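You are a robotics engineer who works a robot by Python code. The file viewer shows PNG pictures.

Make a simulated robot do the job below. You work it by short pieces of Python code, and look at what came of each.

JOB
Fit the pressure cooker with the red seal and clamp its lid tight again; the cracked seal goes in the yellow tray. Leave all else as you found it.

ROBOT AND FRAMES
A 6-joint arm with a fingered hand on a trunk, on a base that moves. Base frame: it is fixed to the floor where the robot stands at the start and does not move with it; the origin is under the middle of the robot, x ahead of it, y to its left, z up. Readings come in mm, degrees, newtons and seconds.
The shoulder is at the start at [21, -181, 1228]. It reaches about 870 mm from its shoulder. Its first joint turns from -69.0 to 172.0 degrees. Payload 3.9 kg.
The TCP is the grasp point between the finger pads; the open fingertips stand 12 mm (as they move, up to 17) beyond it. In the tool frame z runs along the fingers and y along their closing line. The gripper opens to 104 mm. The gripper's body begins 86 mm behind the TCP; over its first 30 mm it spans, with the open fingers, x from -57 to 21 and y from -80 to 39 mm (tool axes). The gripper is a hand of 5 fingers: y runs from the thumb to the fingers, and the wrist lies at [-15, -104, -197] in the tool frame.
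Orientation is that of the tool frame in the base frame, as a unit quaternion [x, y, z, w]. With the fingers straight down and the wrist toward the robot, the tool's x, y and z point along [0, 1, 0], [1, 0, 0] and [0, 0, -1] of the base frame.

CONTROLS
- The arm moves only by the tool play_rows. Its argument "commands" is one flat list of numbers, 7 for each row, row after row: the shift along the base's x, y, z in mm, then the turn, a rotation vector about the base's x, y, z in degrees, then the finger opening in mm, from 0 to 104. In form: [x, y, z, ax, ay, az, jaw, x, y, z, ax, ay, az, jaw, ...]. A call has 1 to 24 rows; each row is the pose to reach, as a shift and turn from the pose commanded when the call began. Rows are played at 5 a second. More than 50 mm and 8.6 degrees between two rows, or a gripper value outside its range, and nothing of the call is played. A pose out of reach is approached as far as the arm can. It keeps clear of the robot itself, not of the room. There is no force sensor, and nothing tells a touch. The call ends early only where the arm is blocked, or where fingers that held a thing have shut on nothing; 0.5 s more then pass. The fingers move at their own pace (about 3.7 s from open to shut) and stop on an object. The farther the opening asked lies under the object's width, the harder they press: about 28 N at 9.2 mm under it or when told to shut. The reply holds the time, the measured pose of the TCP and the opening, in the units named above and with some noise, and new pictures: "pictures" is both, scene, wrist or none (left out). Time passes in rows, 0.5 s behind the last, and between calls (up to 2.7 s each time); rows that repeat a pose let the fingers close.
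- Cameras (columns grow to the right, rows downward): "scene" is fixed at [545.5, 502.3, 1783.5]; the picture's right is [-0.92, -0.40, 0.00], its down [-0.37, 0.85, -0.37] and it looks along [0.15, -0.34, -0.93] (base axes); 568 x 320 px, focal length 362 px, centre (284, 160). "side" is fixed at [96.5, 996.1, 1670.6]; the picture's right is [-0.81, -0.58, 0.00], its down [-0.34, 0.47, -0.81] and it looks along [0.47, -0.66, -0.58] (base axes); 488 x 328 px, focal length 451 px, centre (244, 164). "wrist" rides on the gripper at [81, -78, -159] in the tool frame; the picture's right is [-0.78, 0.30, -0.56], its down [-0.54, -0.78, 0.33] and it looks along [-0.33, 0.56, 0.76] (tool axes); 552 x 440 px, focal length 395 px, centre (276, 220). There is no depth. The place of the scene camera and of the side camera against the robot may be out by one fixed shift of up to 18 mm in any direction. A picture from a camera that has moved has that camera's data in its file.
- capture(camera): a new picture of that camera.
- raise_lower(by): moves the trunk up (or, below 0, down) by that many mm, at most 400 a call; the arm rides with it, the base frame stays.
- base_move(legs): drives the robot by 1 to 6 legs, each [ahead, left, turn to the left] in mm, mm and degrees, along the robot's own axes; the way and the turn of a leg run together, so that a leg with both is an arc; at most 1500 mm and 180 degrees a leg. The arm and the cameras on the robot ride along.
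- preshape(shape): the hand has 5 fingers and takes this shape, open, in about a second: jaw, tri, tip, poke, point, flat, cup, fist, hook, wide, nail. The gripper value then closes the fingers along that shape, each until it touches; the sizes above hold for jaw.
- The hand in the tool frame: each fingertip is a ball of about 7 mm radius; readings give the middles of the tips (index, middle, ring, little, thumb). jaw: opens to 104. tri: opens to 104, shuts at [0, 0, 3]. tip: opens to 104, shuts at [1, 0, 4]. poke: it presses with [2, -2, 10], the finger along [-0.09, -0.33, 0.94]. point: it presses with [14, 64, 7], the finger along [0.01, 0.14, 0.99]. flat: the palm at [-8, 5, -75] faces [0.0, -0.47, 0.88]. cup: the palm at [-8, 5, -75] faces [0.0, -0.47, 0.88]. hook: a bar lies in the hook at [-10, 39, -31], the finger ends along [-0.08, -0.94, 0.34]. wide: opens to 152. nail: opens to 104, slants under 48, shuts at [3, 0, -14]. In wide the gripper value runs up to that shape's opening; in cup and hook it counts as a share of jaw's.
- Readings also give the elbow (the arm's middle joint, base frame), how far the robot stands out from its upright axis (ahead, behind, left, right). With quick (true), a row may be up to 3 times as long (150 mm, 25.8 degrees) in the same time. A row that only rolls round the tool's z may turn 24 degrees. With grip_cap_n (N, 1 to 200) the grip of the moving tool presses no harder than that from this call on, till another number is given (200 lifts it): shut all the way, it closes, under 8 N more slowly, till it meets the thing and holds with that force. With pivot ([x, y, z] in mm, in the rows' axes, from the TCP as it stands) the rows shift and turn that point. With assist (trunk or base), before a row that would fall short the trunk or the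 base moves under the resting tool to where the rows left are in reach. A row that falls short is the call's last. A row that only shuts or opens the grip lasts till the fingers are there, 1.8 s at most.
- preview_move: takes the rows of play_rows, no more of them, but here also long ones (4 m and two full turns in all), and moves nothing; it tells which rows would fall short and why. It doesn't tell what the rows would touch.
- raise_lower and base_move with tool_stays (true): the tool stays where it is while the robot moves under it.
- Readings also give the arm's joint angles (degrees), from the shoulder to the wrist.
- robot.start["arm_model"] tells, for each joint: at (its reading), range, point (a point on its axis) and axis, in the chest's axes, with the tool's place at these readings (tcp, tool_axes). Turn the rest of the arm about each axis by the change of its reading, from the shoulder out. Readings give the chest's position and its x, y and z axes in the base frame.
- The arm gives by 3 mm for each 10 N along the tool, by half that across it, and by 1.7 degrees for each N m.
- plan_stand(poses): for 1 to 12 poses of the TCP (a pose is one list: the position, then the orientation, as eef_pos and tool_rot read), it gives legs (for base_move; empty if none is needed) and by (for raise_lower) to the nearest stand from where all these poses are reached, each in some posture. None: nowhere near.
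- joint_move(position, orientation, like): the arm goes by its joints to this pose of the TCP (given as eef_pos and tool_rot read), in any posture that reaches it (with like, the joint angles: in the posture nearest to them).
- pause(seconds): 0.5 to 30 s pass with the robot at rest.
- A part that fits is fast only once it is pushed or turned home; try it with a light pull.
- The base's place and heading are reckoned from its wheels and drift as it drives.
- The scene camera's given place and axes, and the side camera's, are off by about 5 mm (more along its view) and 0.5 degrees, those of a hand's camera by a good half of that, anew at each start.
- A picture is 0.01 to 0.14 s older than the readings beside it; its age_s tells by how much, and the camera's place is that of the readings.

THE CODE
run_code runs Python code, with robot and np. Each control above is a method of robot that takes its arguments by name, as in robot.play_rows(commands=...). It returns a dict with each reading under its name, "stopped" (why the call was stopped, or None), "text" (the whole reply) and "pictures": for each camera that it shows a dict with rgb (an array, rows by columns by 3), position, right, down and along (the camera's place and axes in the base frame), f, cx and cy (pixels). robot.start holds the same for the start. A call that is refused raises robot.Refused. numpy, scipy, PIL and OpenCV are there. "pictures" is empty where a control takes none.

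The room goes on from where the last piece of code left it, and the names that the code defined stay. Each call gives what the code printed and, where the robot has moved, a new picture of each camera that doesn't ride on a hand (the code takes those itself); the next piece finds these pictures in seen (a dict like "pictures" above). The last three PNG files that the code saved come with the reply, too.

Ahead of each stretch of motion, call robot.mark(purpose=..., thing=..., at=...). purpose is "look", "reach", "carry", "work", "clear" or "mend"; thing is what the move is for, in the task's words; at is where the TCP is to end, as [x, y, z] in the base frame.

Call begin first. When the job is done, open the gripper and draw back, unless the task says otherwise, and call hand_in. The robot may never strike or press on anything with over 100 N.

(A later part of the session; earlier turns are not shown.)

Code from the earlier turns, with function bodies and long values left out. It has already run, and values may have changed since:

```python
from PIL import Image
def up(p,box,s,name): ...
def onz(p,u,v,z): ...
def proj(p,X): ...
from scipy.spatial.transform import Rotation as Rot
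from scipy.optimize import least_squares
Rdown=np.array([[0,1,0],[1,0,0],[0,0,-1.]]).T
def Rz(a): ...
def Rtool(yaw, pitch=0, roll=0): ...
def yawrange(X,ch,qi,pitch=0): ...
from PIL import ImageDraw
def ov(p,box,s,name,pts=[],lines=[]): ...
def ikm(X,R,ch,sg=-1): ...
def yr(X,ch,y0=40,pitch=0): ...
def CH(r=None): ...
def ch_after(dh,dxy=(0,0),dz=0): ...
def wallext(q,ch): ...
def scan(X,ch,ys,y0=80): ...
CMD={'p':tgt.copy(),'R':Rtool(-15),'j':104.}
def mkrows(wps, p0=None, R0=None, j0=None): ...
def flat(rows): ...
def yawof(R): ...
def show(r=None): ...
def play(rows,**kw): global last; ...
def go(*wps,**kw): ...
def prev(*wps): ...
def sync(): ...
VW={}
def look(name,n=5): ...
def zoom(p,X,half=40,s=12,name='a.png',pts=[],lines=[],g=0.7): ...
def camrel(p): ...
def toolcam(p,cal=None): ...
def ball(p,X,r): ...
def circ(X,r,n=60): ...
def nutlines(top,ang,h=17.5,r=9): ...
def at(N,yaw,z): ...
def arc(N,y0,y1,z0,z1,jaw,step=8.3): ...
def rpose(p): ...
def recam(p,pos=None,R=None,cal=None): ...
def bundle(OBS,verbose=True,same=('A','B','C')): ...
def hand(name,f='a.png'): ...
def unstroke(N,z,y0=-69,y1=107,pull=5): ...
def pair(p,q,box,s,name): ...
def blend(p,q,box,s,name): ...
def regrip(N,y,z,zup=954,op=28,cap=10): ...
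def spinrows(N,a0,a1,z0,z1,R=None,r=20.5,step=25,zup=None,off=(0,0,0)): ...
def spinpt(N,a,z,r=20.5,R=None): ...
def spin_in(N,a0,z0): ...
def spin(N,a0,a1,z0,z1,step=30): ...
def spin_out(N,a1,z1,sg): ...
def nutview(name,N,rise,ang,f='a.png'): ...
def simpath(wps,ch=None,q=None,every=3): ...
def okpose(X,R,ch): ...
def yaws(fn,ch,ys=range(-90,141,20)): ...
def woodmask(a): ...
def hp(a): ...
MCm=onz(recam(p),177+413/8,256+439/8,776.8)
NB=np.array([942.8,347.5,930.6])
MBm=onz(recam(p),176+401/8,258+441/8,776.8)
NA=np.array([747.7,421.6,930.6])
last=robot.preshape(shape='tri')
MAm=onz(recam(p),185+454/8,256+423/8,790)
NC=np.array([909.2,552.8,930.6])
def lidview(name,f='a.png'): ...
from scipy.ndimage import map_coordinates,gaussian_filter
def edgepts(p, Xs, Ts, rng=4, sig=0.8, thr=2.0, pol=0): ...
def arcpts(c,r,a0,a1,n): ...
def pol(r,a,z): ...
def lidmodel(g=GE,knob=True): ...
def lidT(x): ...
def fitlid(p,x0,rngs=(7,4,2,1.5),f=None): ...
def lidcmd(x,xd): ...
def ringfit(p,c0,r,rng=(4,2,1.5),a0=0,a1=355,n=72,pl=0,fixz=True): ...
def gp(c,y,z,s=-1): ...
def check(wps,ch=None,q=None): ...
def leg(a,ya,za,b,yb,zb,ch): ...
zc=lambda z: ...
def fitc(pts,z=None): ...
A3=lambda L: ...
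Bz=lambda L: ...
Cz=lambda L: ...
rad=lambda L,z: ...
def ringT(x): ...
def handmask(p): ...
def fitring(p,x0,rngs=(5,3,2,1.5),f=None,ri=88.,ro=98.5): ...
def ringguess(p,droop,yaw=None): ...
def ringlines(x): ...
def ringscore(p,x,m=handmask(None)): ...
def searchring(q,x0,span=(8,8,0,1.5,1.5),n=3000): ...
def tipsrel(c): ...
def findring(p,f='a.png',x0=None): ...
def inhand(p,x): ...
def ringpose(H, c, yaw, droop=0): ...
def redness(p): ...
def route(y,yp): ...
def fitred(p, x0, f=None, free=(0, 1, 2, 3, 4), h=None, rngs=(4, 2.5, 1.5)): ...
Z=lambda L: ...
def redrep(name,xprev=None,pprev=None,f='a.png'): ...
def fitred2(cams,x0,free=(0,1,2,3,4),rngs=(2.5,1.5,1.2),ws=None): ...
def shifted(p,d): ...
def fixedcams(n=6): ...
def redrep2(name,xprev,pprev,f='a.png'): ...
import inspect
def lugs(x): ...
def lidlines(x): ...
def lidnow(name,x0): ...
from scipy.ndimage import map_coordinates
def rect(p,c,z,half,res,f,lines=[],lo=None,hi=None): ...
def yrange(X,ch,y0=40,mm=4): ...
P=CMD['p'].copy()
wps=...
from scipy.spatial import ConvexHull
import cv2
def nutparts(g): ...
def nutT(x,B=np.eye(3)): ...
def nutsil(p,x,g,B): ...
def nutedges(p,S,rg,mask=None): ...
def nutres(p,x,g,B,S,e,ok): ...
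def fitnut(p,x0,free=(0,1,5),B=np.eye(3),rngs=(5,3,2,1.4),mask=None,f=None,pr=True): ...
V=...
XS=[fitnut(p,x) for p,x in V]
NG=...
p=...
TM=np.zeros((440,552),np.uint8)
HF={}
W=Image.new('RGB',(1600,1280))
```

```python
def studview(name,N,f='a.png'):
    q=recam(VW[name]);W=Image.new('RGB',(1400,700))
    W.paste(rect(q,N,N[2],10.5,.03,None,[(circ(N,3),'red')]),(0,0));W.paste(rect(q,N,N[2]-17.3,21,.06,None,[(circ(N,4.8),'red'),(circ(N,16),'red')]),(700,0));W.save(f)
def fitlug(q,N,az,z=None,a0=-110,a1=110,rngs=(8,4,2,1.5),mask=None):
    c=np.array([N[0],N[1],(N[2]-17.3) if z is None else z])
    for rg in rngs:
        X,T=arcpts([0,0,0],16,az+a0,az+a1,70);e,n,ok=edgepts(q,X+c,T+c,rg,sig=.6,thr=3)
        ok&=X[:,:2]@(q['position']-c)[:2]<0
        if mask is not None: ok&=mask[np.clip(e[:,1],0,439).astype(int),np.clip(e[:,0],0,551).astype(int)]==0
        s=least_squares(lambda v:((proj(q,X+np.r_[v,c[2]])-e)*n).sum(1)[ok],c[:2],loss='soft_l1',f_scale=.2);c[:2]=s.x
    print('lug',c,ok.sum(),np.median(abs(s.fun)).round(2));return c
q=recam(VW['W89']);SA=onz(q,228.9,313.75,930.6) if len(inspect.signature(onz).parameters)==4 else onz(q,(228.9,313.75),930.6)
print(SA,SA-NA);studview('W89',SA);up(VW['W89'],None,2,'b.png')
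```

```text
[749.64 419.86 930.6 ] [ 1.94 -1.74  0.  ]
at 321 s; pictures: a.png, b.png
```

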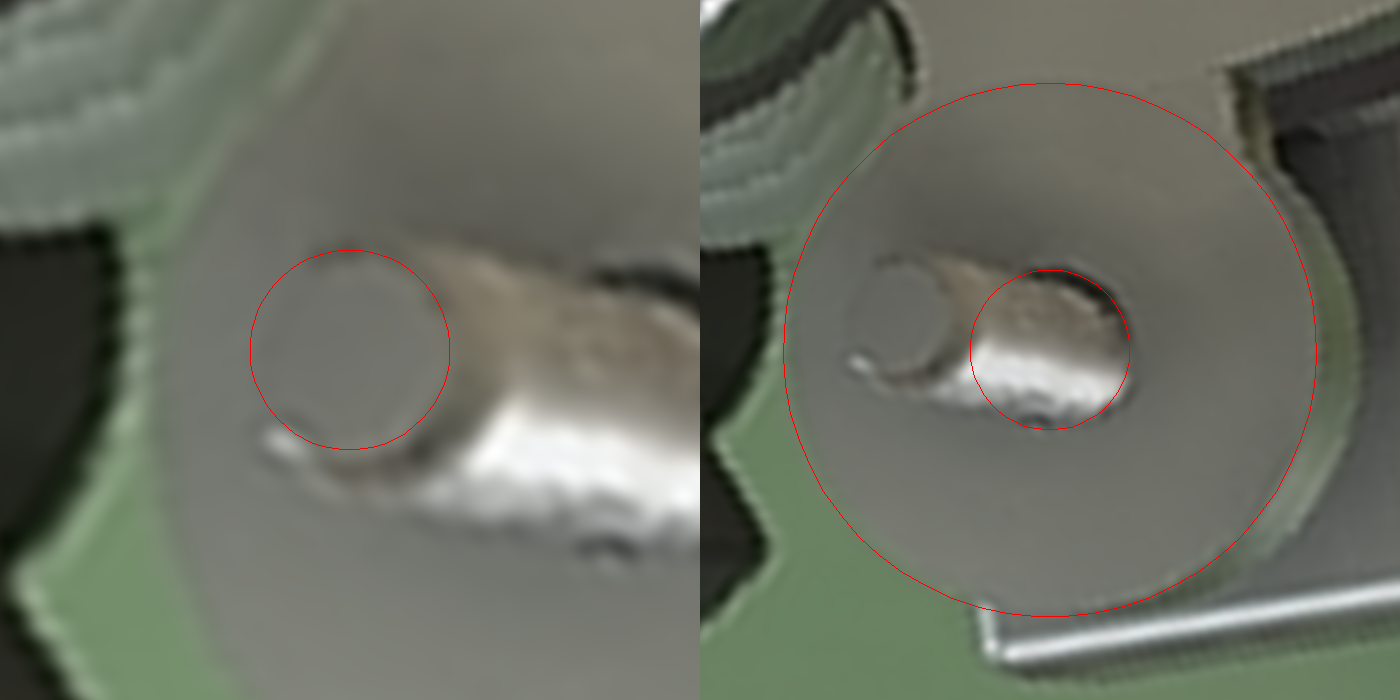

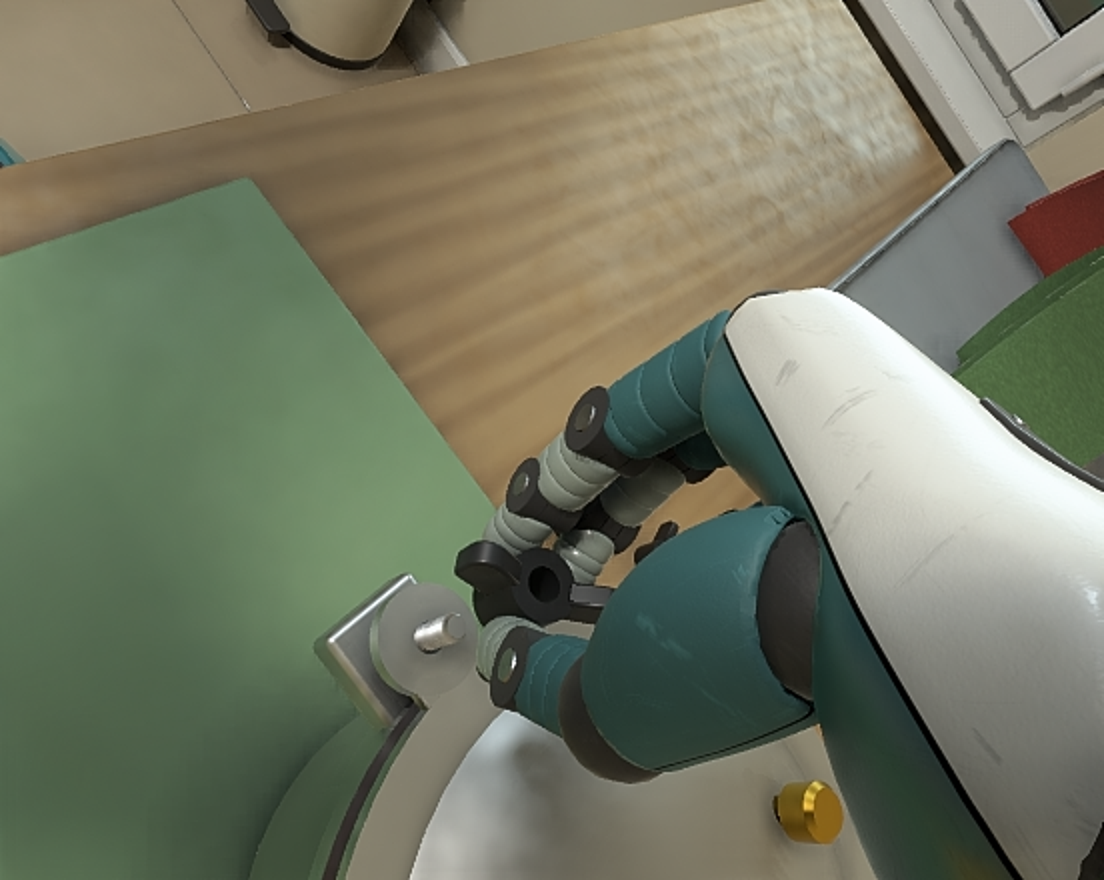

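```python
def nutgeo(xh):
    # bottom centre and axis (up) of the held nut in the tool frame
    R,t=nutT(xh,Rdown);return t-R[:,2]*18.7,R[:,2]
def nutcmd(xh,tgt,yaw,k=1):
    b,a=nutgeo(xh);Q=Rtool(yaw);v=np.cross(Q@a,[0,0,1.]);Q=Rot.from_rotvec(k*v).as_matrix()@Q
    return np.array(tgt,float)-Q@b,Q
def nutworld(name,xh):
    pos,R=rpose(VW[name]);b,a=nutgeo(xh);return pos+R@b,np.degrees((R@a)[:2])
def held(name,x0,f=None):
    q=toolcam(VW[name]);x=fitnut(q,x0,B=Rdown,mask=TM,rngs=(7,5,3,2),pr=False)
    x=fitnut(q,x,free=(0,1,3,4,5),B=Rdown,mask=TM,rngs=(3,2,1.4),pr=False)
    x=fitnut(q,x,free=range(6),B=Rdown,mask=TM,rngs=(2,1.4),f=f);x[3:5]-=[-.9,-.6];print('bottom, axis lean',*nutworld(name,x));return x
xh=held('W89',HF['W89'])
SA=np.array([749.5,420.2,930.6]);off=np.array(last['eef_pos'])-CMD['p'];off[2]=-.5
P,Q=nutcmd(xh,SA+[0,0,2.5],122,.8);P-=off;print(P,Q)
wps=[(P+[0,0,6],Q,None,7),(P,None,None,4)];prev(*wps)
go(*wps,grip_cap_n=10)
look('W90',10);xh=held('W90',xh);print(last['eef_pos']-CMD['p']);studview('W90',SA)
zoom(recam(VW['W90']),NA,55,9,'b.png')
```

```text
nut [ 0.21  0.35  4.71 -3.34  2.34 99.97] med 0.2 192 / 279
bottom, axis lean [748.29 422.83 952.95] [-3.67  1.07]
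[748.4  420.59 947.57] [[-0.85 -0.53 -0.05]
 [-0.53  0.85  0.02]
 [ 0.03  0.04 -1.  ]]
every row is in reach
fingertips at the last pose, as now bent (base frame): [[735.0, 425.0, 944.0], [750.0, 435.0, 943.0], [774.0, 430.0, 1012.0], [786.0, 435.0, 1016.0], [756.0, 409.0, 943.0]]
t 323.2 pos [748.2, 422.3, 948.3] yaw 122.0 tilt [-2.94  0.71] open 9.7 q [30.4, 27.4, 0.0, 80.0, 66.2, -105.5, -71.9] stopped None 
   tips [[8.8, 9.9, 3.3], [-8.6, 9.7, 4.2], [-24.7, -4.0, -65.8], [-37.3, -6.2, -71.3], [-0.9, -14.5, 3.4]]
nut [ -0.04   0.05   4.58  -3.03   1.88 100.68] med 0.2 187 / 278
bottom, axis lean [748.48 422.11 934.17] [-0.19  0.19]
[-0.2   1.71  0.73]
box (192, 247, 302, 357) scale 9
at 323 s; pictures: scene, side, a.png, b.png
```

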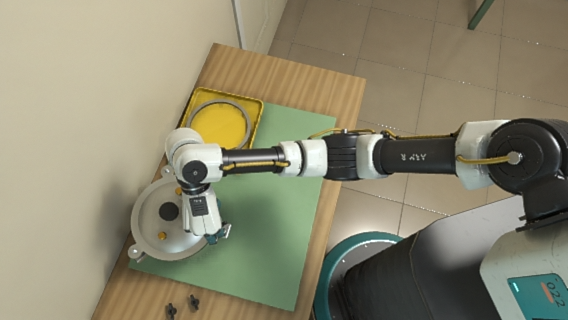

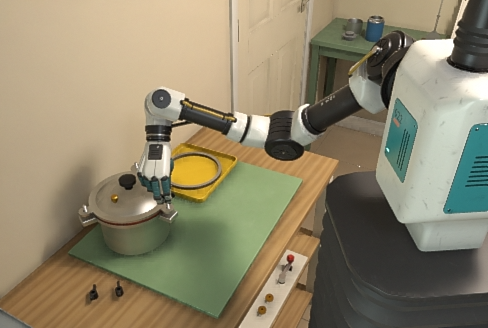

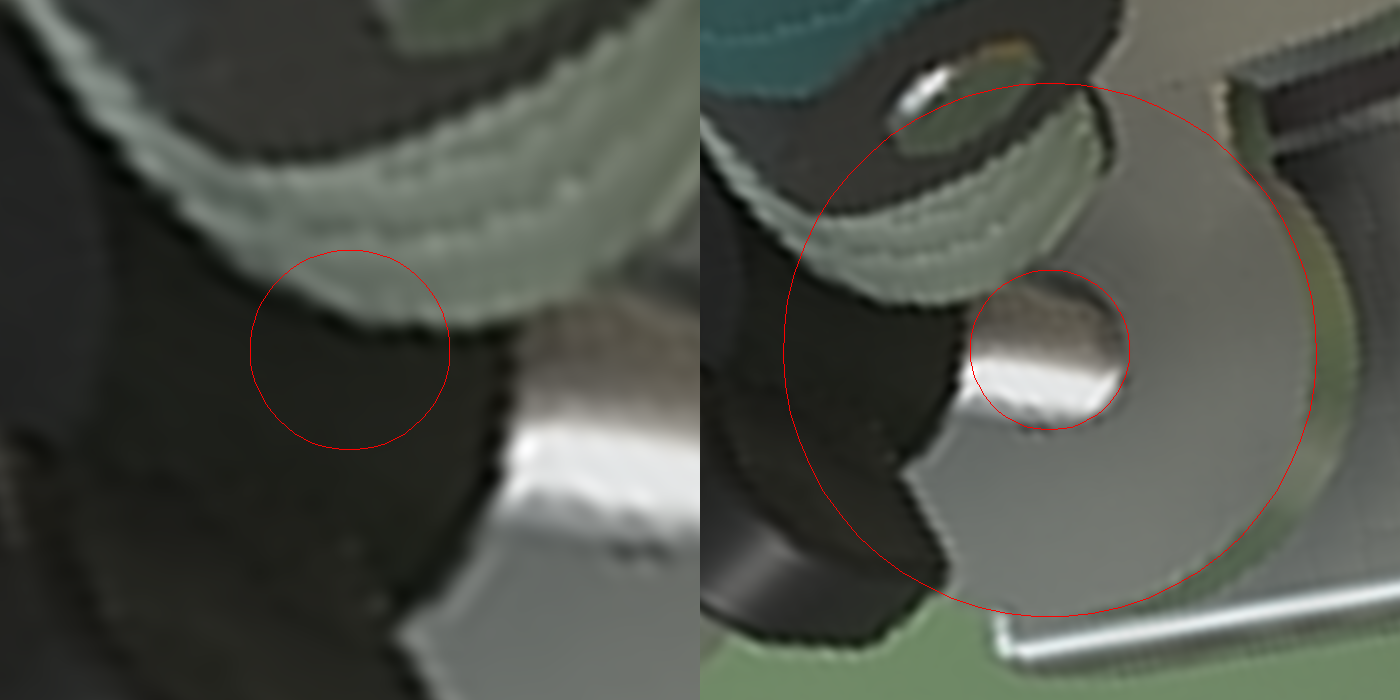

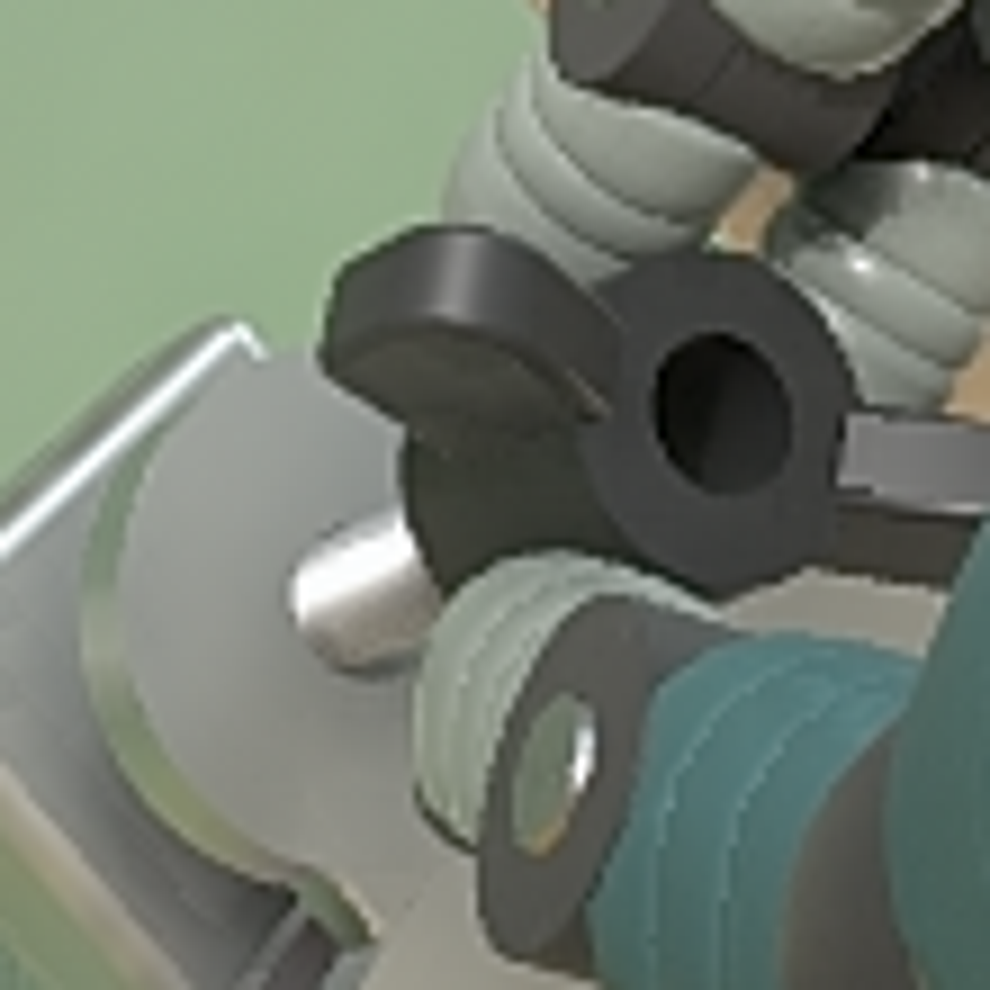

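```python
P=CMD['p']+[.7,-1.7,-1.5]
go((P,None,None,3),(P-[0,0,6],None,None,2),grip_cap_n=10)
look('W91',10);xh=held('W91',xh);print(last['eef_pos']-CMD['p']);studview('W91',SA)
zoom(recam(VW['W91']),NA,55,9,'b.png')
```

```text
t 324.3 pos [747.7, 420.4, 941.0] yaw 122.0 tilt [-2.97  0.82] open 9.8 q [30.0, 27.3, 0.0, 79.2, 65.8, -104.8, -72.9] stopped None 
   tips [[8.8, 9.9, 3.3], [-9.5, 10.3, 2.2], [-24.7, -4.0, -65.8], [-37.3, -6.2, -71.3], [-0.9, -14.5, 3.4]]
nut [ -0.24   0.3    5.01  -4.84   1.43 101.48] med 0.19 189 / 281
bottom, axis lean [748.3  420.36 927.32] [-1.46 -1.23]
[-1.4   1.51  0.93]
box (202, 243, 312, 353) scale 9
at 324 s; pictures: scene, side, a.png, b.png
```

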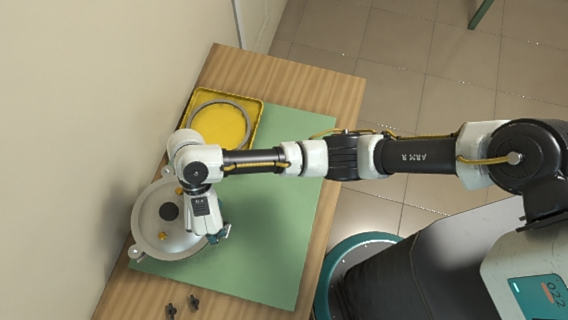

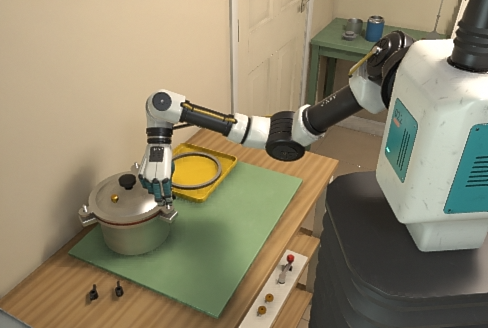

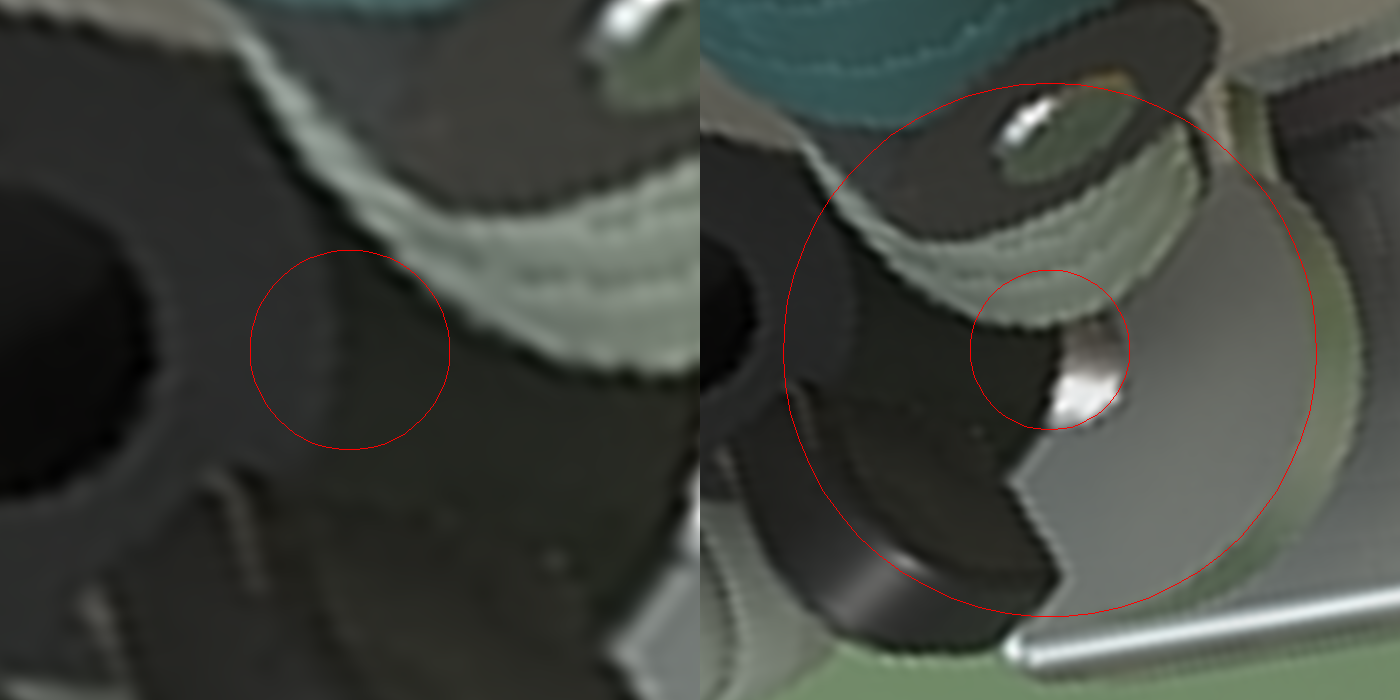

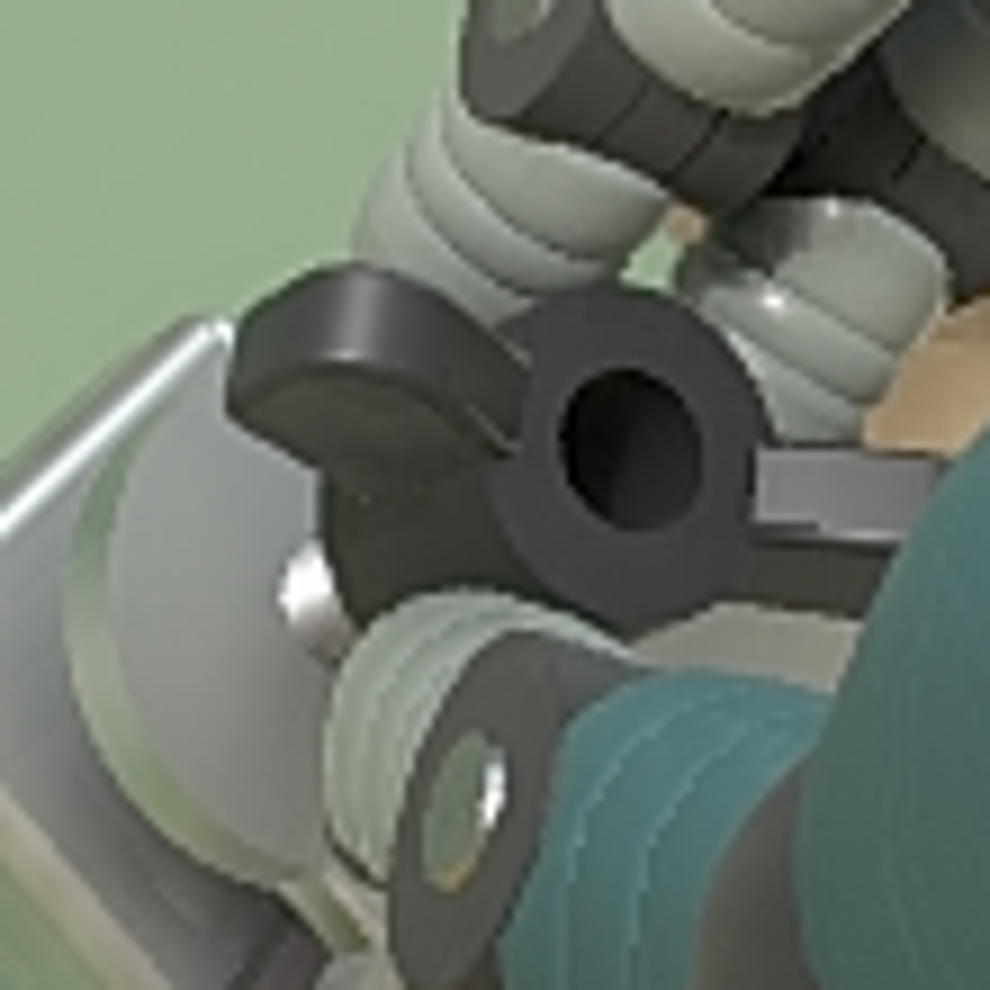

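```python
P=CMD['p']+[.5,.2,-9.3]
go((P,None,None,2.4),grip_cap_n=10)
look('W92',10);xh=held('W92',xh);print(last['eef_pos']-CMD['p']);studview('W92',SA)
zoom(recam(VW['W92']),NA,55,9,'b.png')
```

```text
t 325.4 pos [749.3, 421.9, 931.2] yaw 122.0 tilt [-2.94  0.71] open 9.7 q [30.0, 26.7, 0.0, 77.5, 64.9, -104.1, -74.4] stopped None 
   tips [[8.8, 9.9, 3.3], [-9.5, 10.3, 2.2], [-24.7, -4.0, -65.8], [-37.3, -6.2, -71.3], [-0.1, -15.1, 3.1]]
nut [ -0.22  -0.1    4.82  -3.19   1.61 101.9 ] med 0.2 169 / 276
bottom, axis lean [749.8  421.74 917.3 ] [-0.18 -0.12]
[-0.3   2.81  0.43]
box (209, 237, 319, 347) scale 9
at 325 s; pictures: scene, side, a.png, b.png
```

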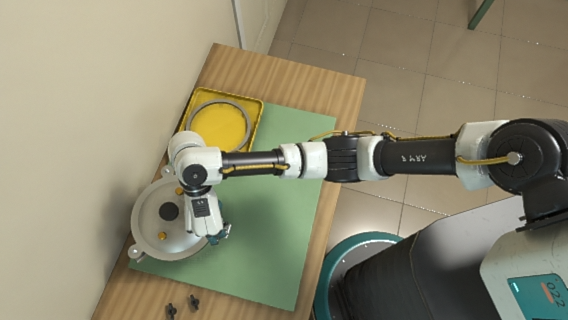

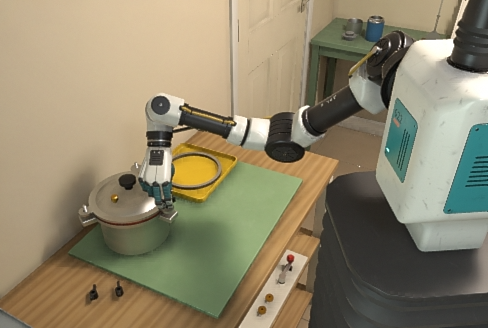

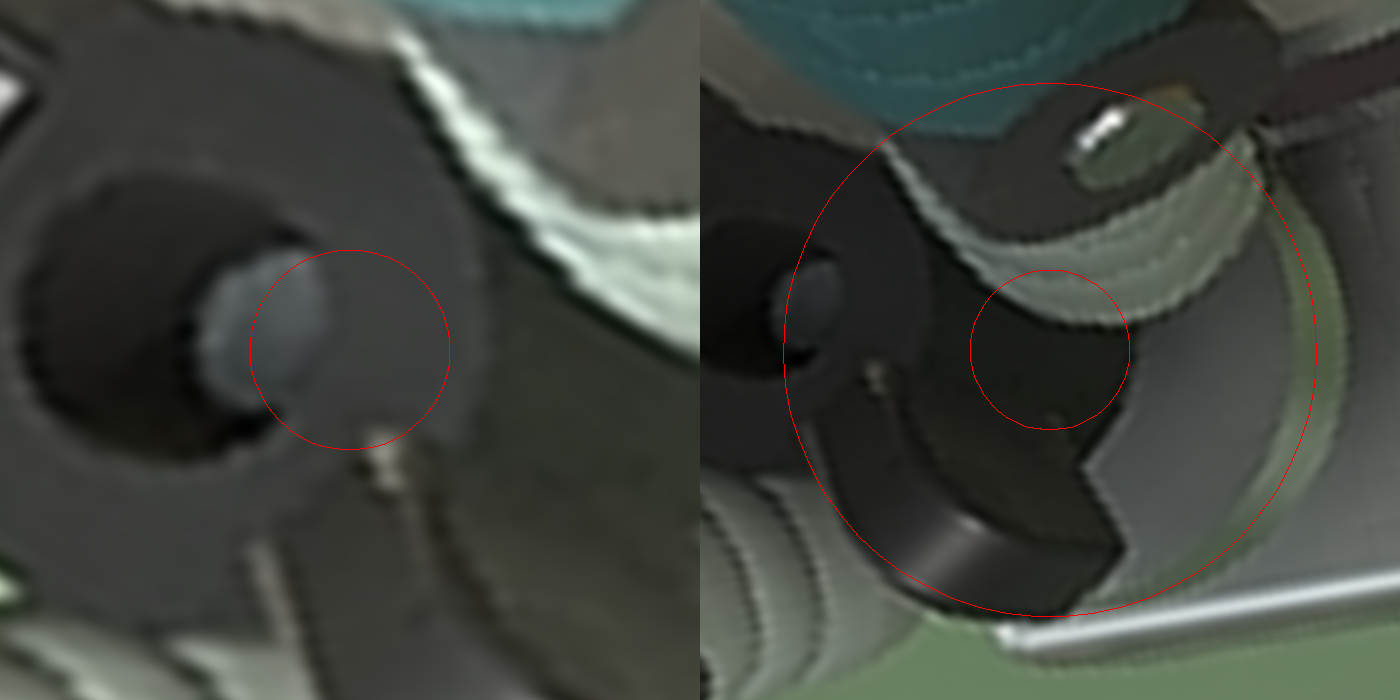

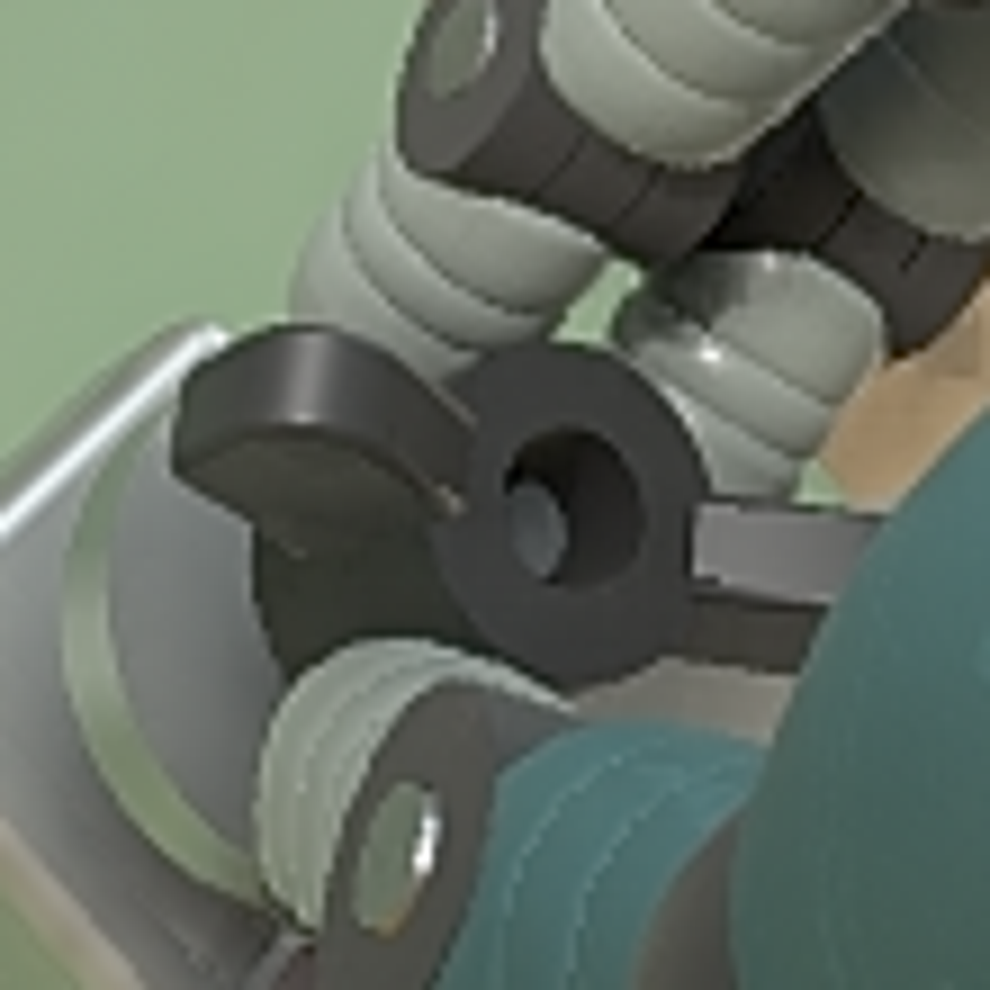

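```python
def studdepth(p,x,B=np.eye(3),pr=True):
    # depth of the stud's top under the hub's top, by the best match of a bright disc in the bore
    R,t=nutT(x,B);g=np.arange(-4,4.01,.2);XY=np.array([(a,b,0) for a in g for b in g if a*a+b*b<3.9**2])
    uv=proj(p,XY@R.T+t)-.5;V=map_coordinates(np.asarray(p['rgb'],float).mean(2),[uv[:,1],uv[:,0]],order=3)
    c=R.T@(p['position']-t);e=c[:2]/c[2];n=np.array([-e[1],e[0]])/np.linalg.norm(e);best=(-2,)
    for d in np.arange(-1.5,9,.05):
        for s in np.arange(-.4,.41,.1):
            M=1/(1+np.exp((np.linalg.norm(XY[:,:2]-e*d-n*s,axis=1)-3.15)/.15));r=np.corrcoef(M,V)[0,1]
            if r>best[0]:best=(r,d,s)
    if pr:print('  depth %.2f side %.1f corr %.2f'%(best[1],best[2],best[0]))
    return best[1]
def onstud(name,N,rise,ang=None,f=None,mask=None):
    q=recam(VW[name]);im=gaussian_filter(np.asarray(q['rgb'],float).mean(2),1)
    best=None
    PP=np.array([[a,b,c] for a,b,c in [(12,0,2),(16,0,5),(20,0,3),(-12,0,2),(-16,0,5),(-20,0,3),(0,6.5,0),(0,-6.5,0),(6.5,0,0),(-6.5,0,0),(4.6,4.6,0),(-4.6,4.6,0),(4.6,-4.6,0),(-4.6,-4.6,0),(16,2,5),(16,-2,5),(-16,2,5),(-16,-2,5)]],float)
    for a in (np.arange(0,180,4) if ang is None else ang+np.arange(-28,29,4)):
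        for dx in range(-5,6):
            for dy in range(-5,6):
                uv=proj(q,PP@Rz(a).T+[N[0]+dx,N[1]+dy,931.1+rise])-.5;v=np.clip(map_coordinates(im,[uv[:,1],uv[:,0]],order=1),45,90).mean()+.03*(dx*dx+dy*dy)
                if best is None or v<best[0]:best=(v,dx,dy,a)
    x=fitnut(q,[N[0]+best[1],N[1]+best[2],931.1+rise,0,0,best[3]],rngs=(6,4,3,2,1.4),f=f,mask=mask);d=studdepth(q,x);return x,d
W=Image.new('RGB',(1600,960))
for i,(n,N,r) in enumerate((('W4',NC,0),('W5',NC,0),('W29',NB,0),('W37',NA,0),('W40',NA,0),('W43',NA,.3),('W32',NB,.3),('W22',NC,5),('W33',NB,5),('W44',NA,5),('W19',NC,3),('W20',NC,4))):
    print(n);onstud(n,N-([0,4,0] if N is NC else 0),r,f='');W.paste(fitnut.im.resize((400,320)),(i%4*400,i//4*320))
W.save('a.png')
print('now');x=xh.copy();x[3:5]+=[-.9,-.6];studdepth(toolcam(VW['W92']),x,Rdown)
```

```text
W4
nut [912.49 548.52 931.1    0.     0.     8.53] med 0.21 202 / 249
  depth 0.40 side -0.1 corr 0.98
W5
nut [912.17 548.96 931.1    0.     0.     9.25] med 0.22 226 / 267
  depth 0.20 side -0.1 corr 0.98
W29
nut [943.55 348.55 931.1    0.     0.    10.28] med 0.2 210 / 268
  depth 0.40 side -0.1 corr 0.98
W37
nut [747.94 419.73 931.1    0.     0.     9.55] med 0.23 230 / 245
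  depth 0.45 side -0.0 corr 0.94
W40
nut [746.45 423.45 931.1    0.     0.   178.37] med 0.38 117 / 274
  depth -1.50 side -0.4 corr 0.45
W43
nut [747.65 421.05 931.4    0.     0.   100.89] med 0.21 237 / 273
  depth 0.65 side -0.0 corr 0.98
W32
nut [941.94 347.01 931.4    0.     0.   123.87] med 0.22 207 / 242
  depth 0.70 side -0.0 corr 0.98
W22
nut [909.3  547.27 936.1    0.     0.   126.31] med 0.19 138 / 233
  depth 6.35 side -0.2 corr 0.95
W33
nut [942.76 347.81 936.1    0.     0.   117.88] med 0.2 204 / 243
  depth 6.55 side -0.2 corr 0.91
W44
nut [747.53 422.26 936.1    0.     0.   138.24] med 0.22 193 / 247
  depth 5.00 side -0.0 corr 0.95
W19
nut [910.03 546.92 934.1    0.     0.   144.49] med 0.31 141 / 223
  depth 4.10 side -0.0 corr 0.88
W20
nut [906.8  547.91 935.1    0.     0.   114.04] med 0.32 101 / 248
  depth 1.25 side -0.1 corr 0.51
now
  depth 5.95 side 0.3 corr 0.86
at 325 s; pictures: a.png
```

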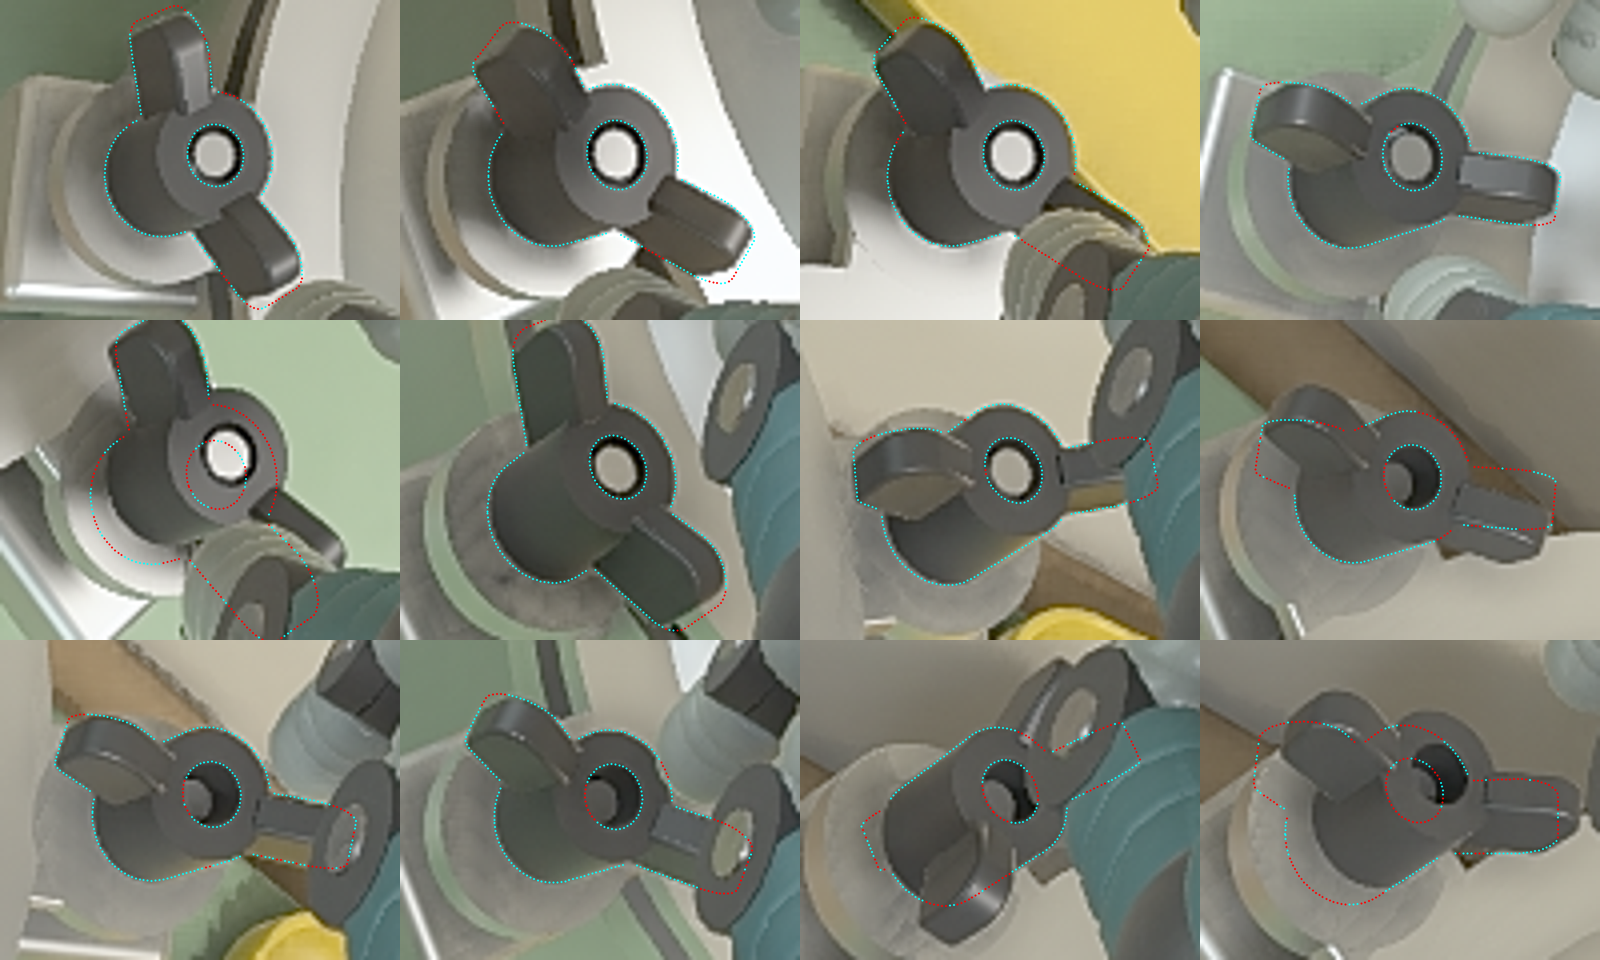

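```python
def turnrows(b,dyaw,Nend,dz,jaw=None,step=8.3,press=0,blend=.5):
    # turn the tool about the vertical through the held nut (tool point b), easing that point over to Nend
    n=int(np.ceil(abs(dyaw)/step));c0=CMD['p']+CMD['R']@b;rows=[]
    for k in range(1,n+1):
        s=k/n;w=min(1,s/blend);Q=Rz(dyaw*s)@CMD['R'];c=c0.copy()
        if Nend is not None:c[:2]=c0[:2]*(1-w)+np.array(Nend[:2])*w
        c[2]+=dz*s-press*min(1,k/2);rows.append((c-Q@b,Q,CMD['j'] if jaw is None else jaw))
    return rows
def heldturn(name,x0,f='a.png'):
    look(name,10);x=held(name,x0);y=x.copy();y[3:5]+=[-.9,-.6];studdepth(toolcam(VW[name]),y,Rdown)
    print('wing',(yawof(rpose(VW[name])[1])+x[5])%180,'read-cmd',last['eef_pos']-CMD['p']);zoom(toolcam(VW[name]),[0,-2,8],60,8,f);return x
b=nutT(xh,Rdown)[1]+np.array([0,0,8.])
rows=turnrows(b,-132,[748.2,420.2],-.45,press=.9)
print(robot.preview_move(commands=flat(rows))['text'])
robot.mark(purpose='work',thing='wing nut',at=rows[-1][0].tolist())
play(rows,grip_cap_n=10)
xh=heldturn('W93',xh)
```

```text
every row is in reach
fingertips at the last pose, as now bent (base frame): [[759.0, 428.0, 926.0], [756.0, 410.0, 926.0], [736.0, 395.0, 994.0], [732.0, 384.0, 998.0], [733.0, 424.0, 925.0]]
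t 329.1 pos [748.4, 420.8, 931.1] yaw -10.2 tilt [2.9  1.53] open 8.6 q [12.1, -0.4, 0.0, 98.6, -29.3, -82.8, 48.0] stopped None 
   tips [[10.3, 9.6, 3.9], [-8.6, 10.9, 4.3], [-24.7, -4.0, -65.8], [-37.3, -6.2, -71.3], [0.0, -14.0, 3.6]]
nut [  1.46  -0.33   3.57  -2.99   2.82 105.3 ] med 0.17 161 / 272
bottom, axis lean [749.3  420.15 916.02] [ 0.91 -0.07]
  depth 5.20 side -0.3 corr 0.96
wing 95.18231949849329 read-cmd [0.11 0.63 1.68]
box (197, 241, 317, 361) scale 8
at 329 s; pictures: scene, side, a.png
```

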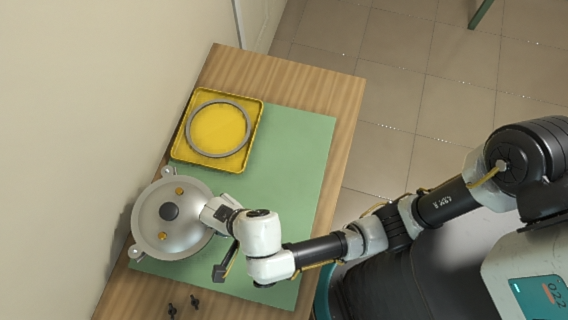

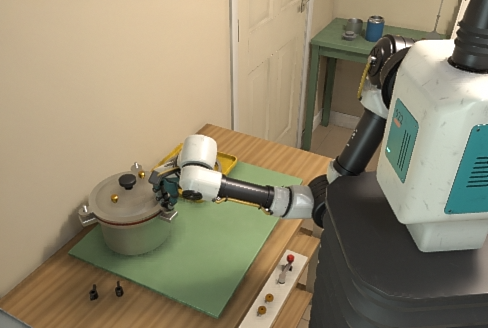

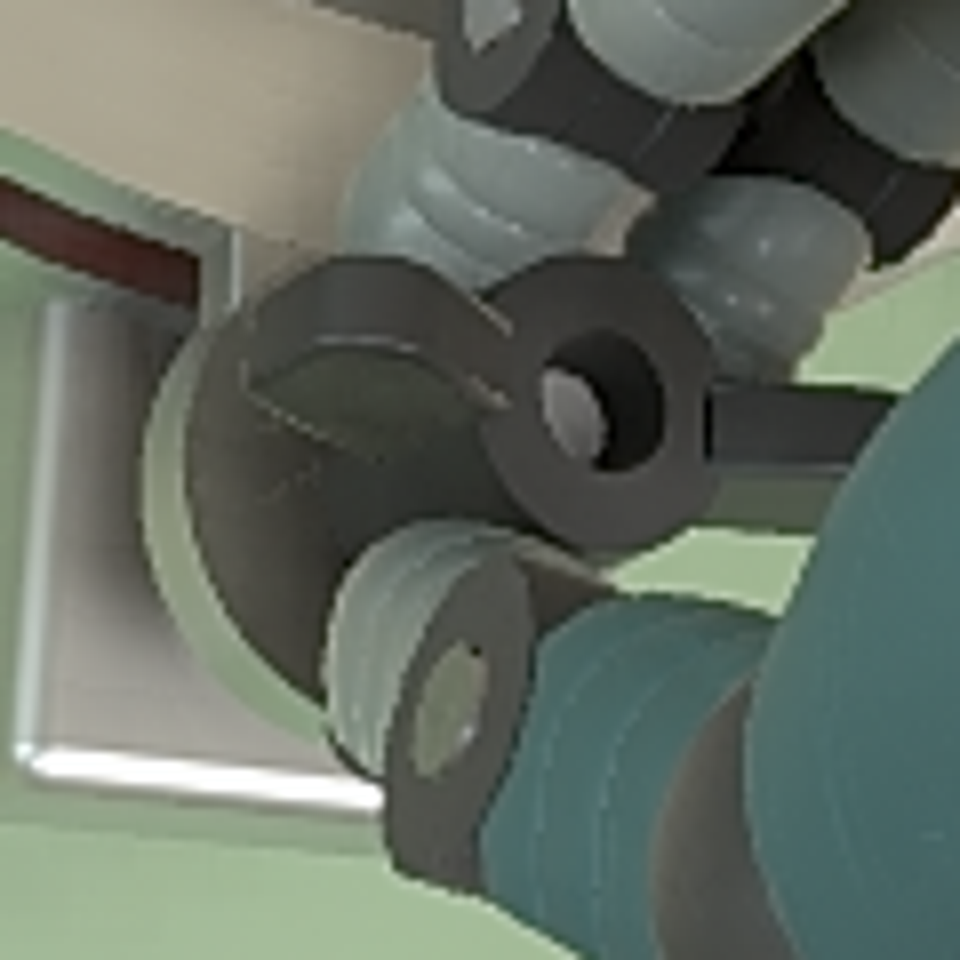

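```python
robot.mark(purpose='reach',thing='wing nut',at=[768,422,938])
go((None,None,28),(CMD['p']+[0,0,18],None,None,10),([752,421,972],Rtool(10,10),None,14),grip_cap_n=10)
last=robot.preshape(shape='poke');show();CMD['j']=0
print(VW['W43']['cmd'],VW['W43']['r']['fingertips'])
look('W94');x,d=onstud('W94',NA,4.8,95,f='a.png');print(last['eef_pos']-CMD['p'])
```

```text
t 332.2 pos [751.2, 421.4, 972.6] yaw 9.9 tilt [9.64 1.89] open 28.1 q [8.2, 3.0, 0.0, 110.1, -20.0, -77.0, 28.6] stopped None 
   tips [[8.8, 21.0, 4.2], [-9.2, 20.6, 4.0], [-24.4, -5.8, -55.5], [-36.0, -8.9, -62.2], [-0.2, -22.0, 2.9]]
t 333.8 pos [750.8, 421.5, 972.6] yaw 9.9 tilt [9.64 1.89] open 0.1 q [8.2, 2.9, 0.0, 110.2, -20.1, -77.0, 28.6] stopped None 
   tips [[2.2, 6.8, 5.4], [-8.3, -4.2, -45.9], [-24.6, -6.8, -52.2], [-39.4, -8.7, -54.6], [10.4, -0.2, -38.9]]
{'p': array([748., 421., 968.]), 'R': array([[-0.77,  0.62,  0.17],
       [ 0.64,  0.74,  0.2 ],
       [-0.  ,  0.26, -0.97]]), 'j': 28} [[2.1, 6.6, 6.0], [-8.6, -3.8, -41.7], [-24.4, -7.2, -49.6], [-38.8, -9.1, -55.8], [11.0, 1.2, -38.6]]
nut [745.55 422.45 935.9    0.     0.   100.73] med 0.46 126 / 258
  depth 0.65 side -0.0 corr 0.75
[-1.2  0.5  0.6]
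at 334 s; pictures: scene, side, a.png
```

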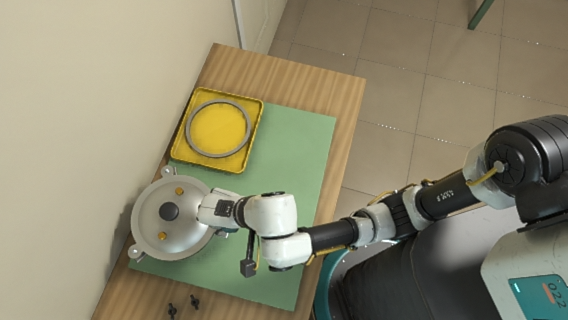

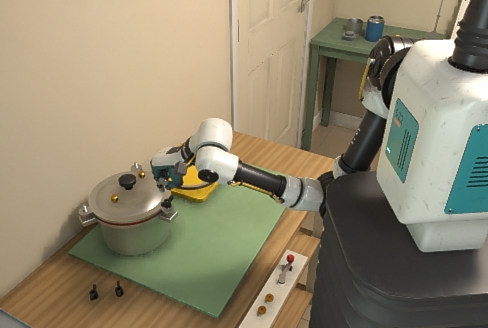

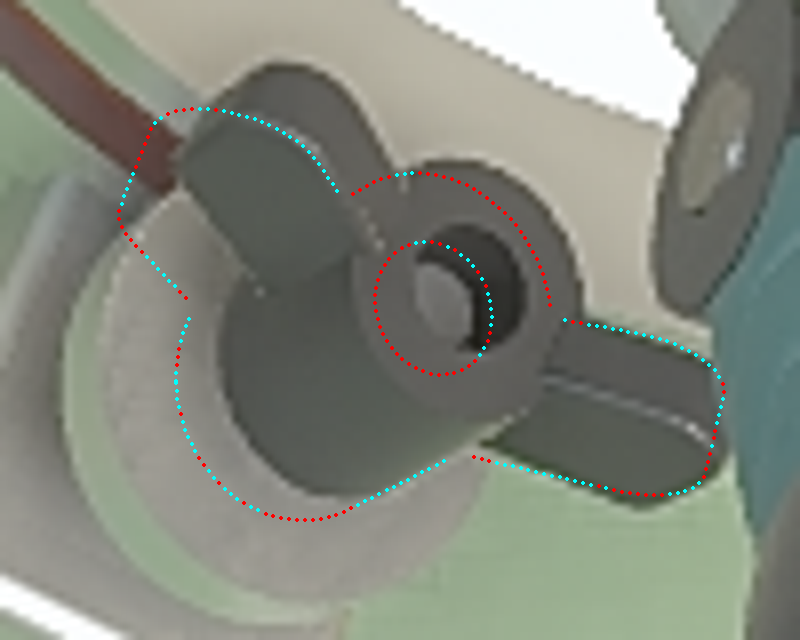

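```python
def nutsearch(q,x0,angs,B=np.eye(3),rad=11,mask=None):
    im=gaussian_filter(np.log(np.asarray(q['rgb'],float).mean(2)+10),1.);gy,gx=np.gradient(im);best=(-9,)
    sh=np.array([(a,b) for a in range(-rad,rad+1) for b in range(-rad,rad+1)])
    for a in angs:
        x=np.array(x0,float);x[5]=a;S=nutsil(q,x,NG,B)[::2];U=(S[None,:,4:6]+sh[:,None]).astype(int);U[...,0]=U[...,0].clip(0,551);U[...,1]=U[...,1].clip(0,439)
        g=(gx[U[...,1],U[...,0]]*S[:,6]+gy[U[...,1],U[...,0]]*S[:,7]).clip(0,.2)
        if mask is not None:g*=mask[U[...,1],U[...,0]]==0
        v=g.mean(1)
        if v.max()>best[0]:best=(v.max(),a,sh[v.argmax()])
    x=np.array(x0,float);x[5]=best[1];tg=proj(q,B@x[:3])+best[2]
    x[:2]=least_squares(lambda v:proj(q,B@np.r_[v,x[2]])-tg,x[:2]).x;return x
def onstud(name,N,rise,ang=None,f=None,mask=None):
    q=recam(VW[name]);x=nutsearch(q,[N[0],N[1],931.1+rise,0,0,0],np.arange(0,180,4) if ang is None else ang+np.arange(-28,29,4),mask=mask)
    x=fitnut(q,x,rngs=(2.5,2,1.4),f=f,mask=mask);d=studdepth(q,x);return x,d
for n,N,r in (('W19',NC,3),('W20',NC,4),('W21',NC,5),('W22',NC,5),('W33',NB,5),('W44',NA,5),('W40',NA,0)):
    print(n,VW[n]['cmd']['p']);onstud(n,N-([0,4,0] if N is NC else 0),r)
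x,d=onstud('W94',NA,4.8,95,f='a.png');zoom(recam(VW['W21']),NC,70,7,'b.png')
```

```text
W19 [908.5 548.  968. ]
nut [910.22 546.83 934.1    0.     0.     2.95] med 0.25 166 / 233
  depth 4.35 side -0.0 corr 0.85
W20 [909.6 547.  976. ]
nut [911.22 545.74 935.1    0.     0.   107.69] med 0.21 231 / 249
  depth 6.00 side -0.3 corr 0.87
W21 [905.8  524.21 939.34]
nut [908.61 547.87 936.1    0.     0.   111.3 ] med 0.21 247 / 287
  depth -0.25 side 0.4 corr 0.64
W22 [909. 547. 972.]
nut [909.25 547.29 936.1    0.     0.   110.93] med 0.22 161 / 241
  depth 6.25 side -0.2 corr 0.95
W33 [942.2 348.5 971.6]
nut [942.76 347.82 936.1    0.     0.   117.89] med 0.2 204 / 243
  depth 6.55 side -0.2 corr 0.91
W44 [747.6 422.4 971.6]
nut [747.53 422.26 936.1    0.     0.   138.25] med 0.22 193 / 247
  depth 5.00 side -0.0 corr 0.95
W40 [748. 422. 956.]
nut [747.77 420.36 931.1    0.     0.     9.72] med 0.21 209 / 268
  depth 0.35 side -0.0 corr 0.98
nut [748.4  420.75 935.9    0.     0.    91.97] med 0.19 218 / 260
  depth 5.10 side -0.2 corr 0.96
box (141, 189, 281, 329) scale 7
at 334 s; pictures: a.png, b.png
```

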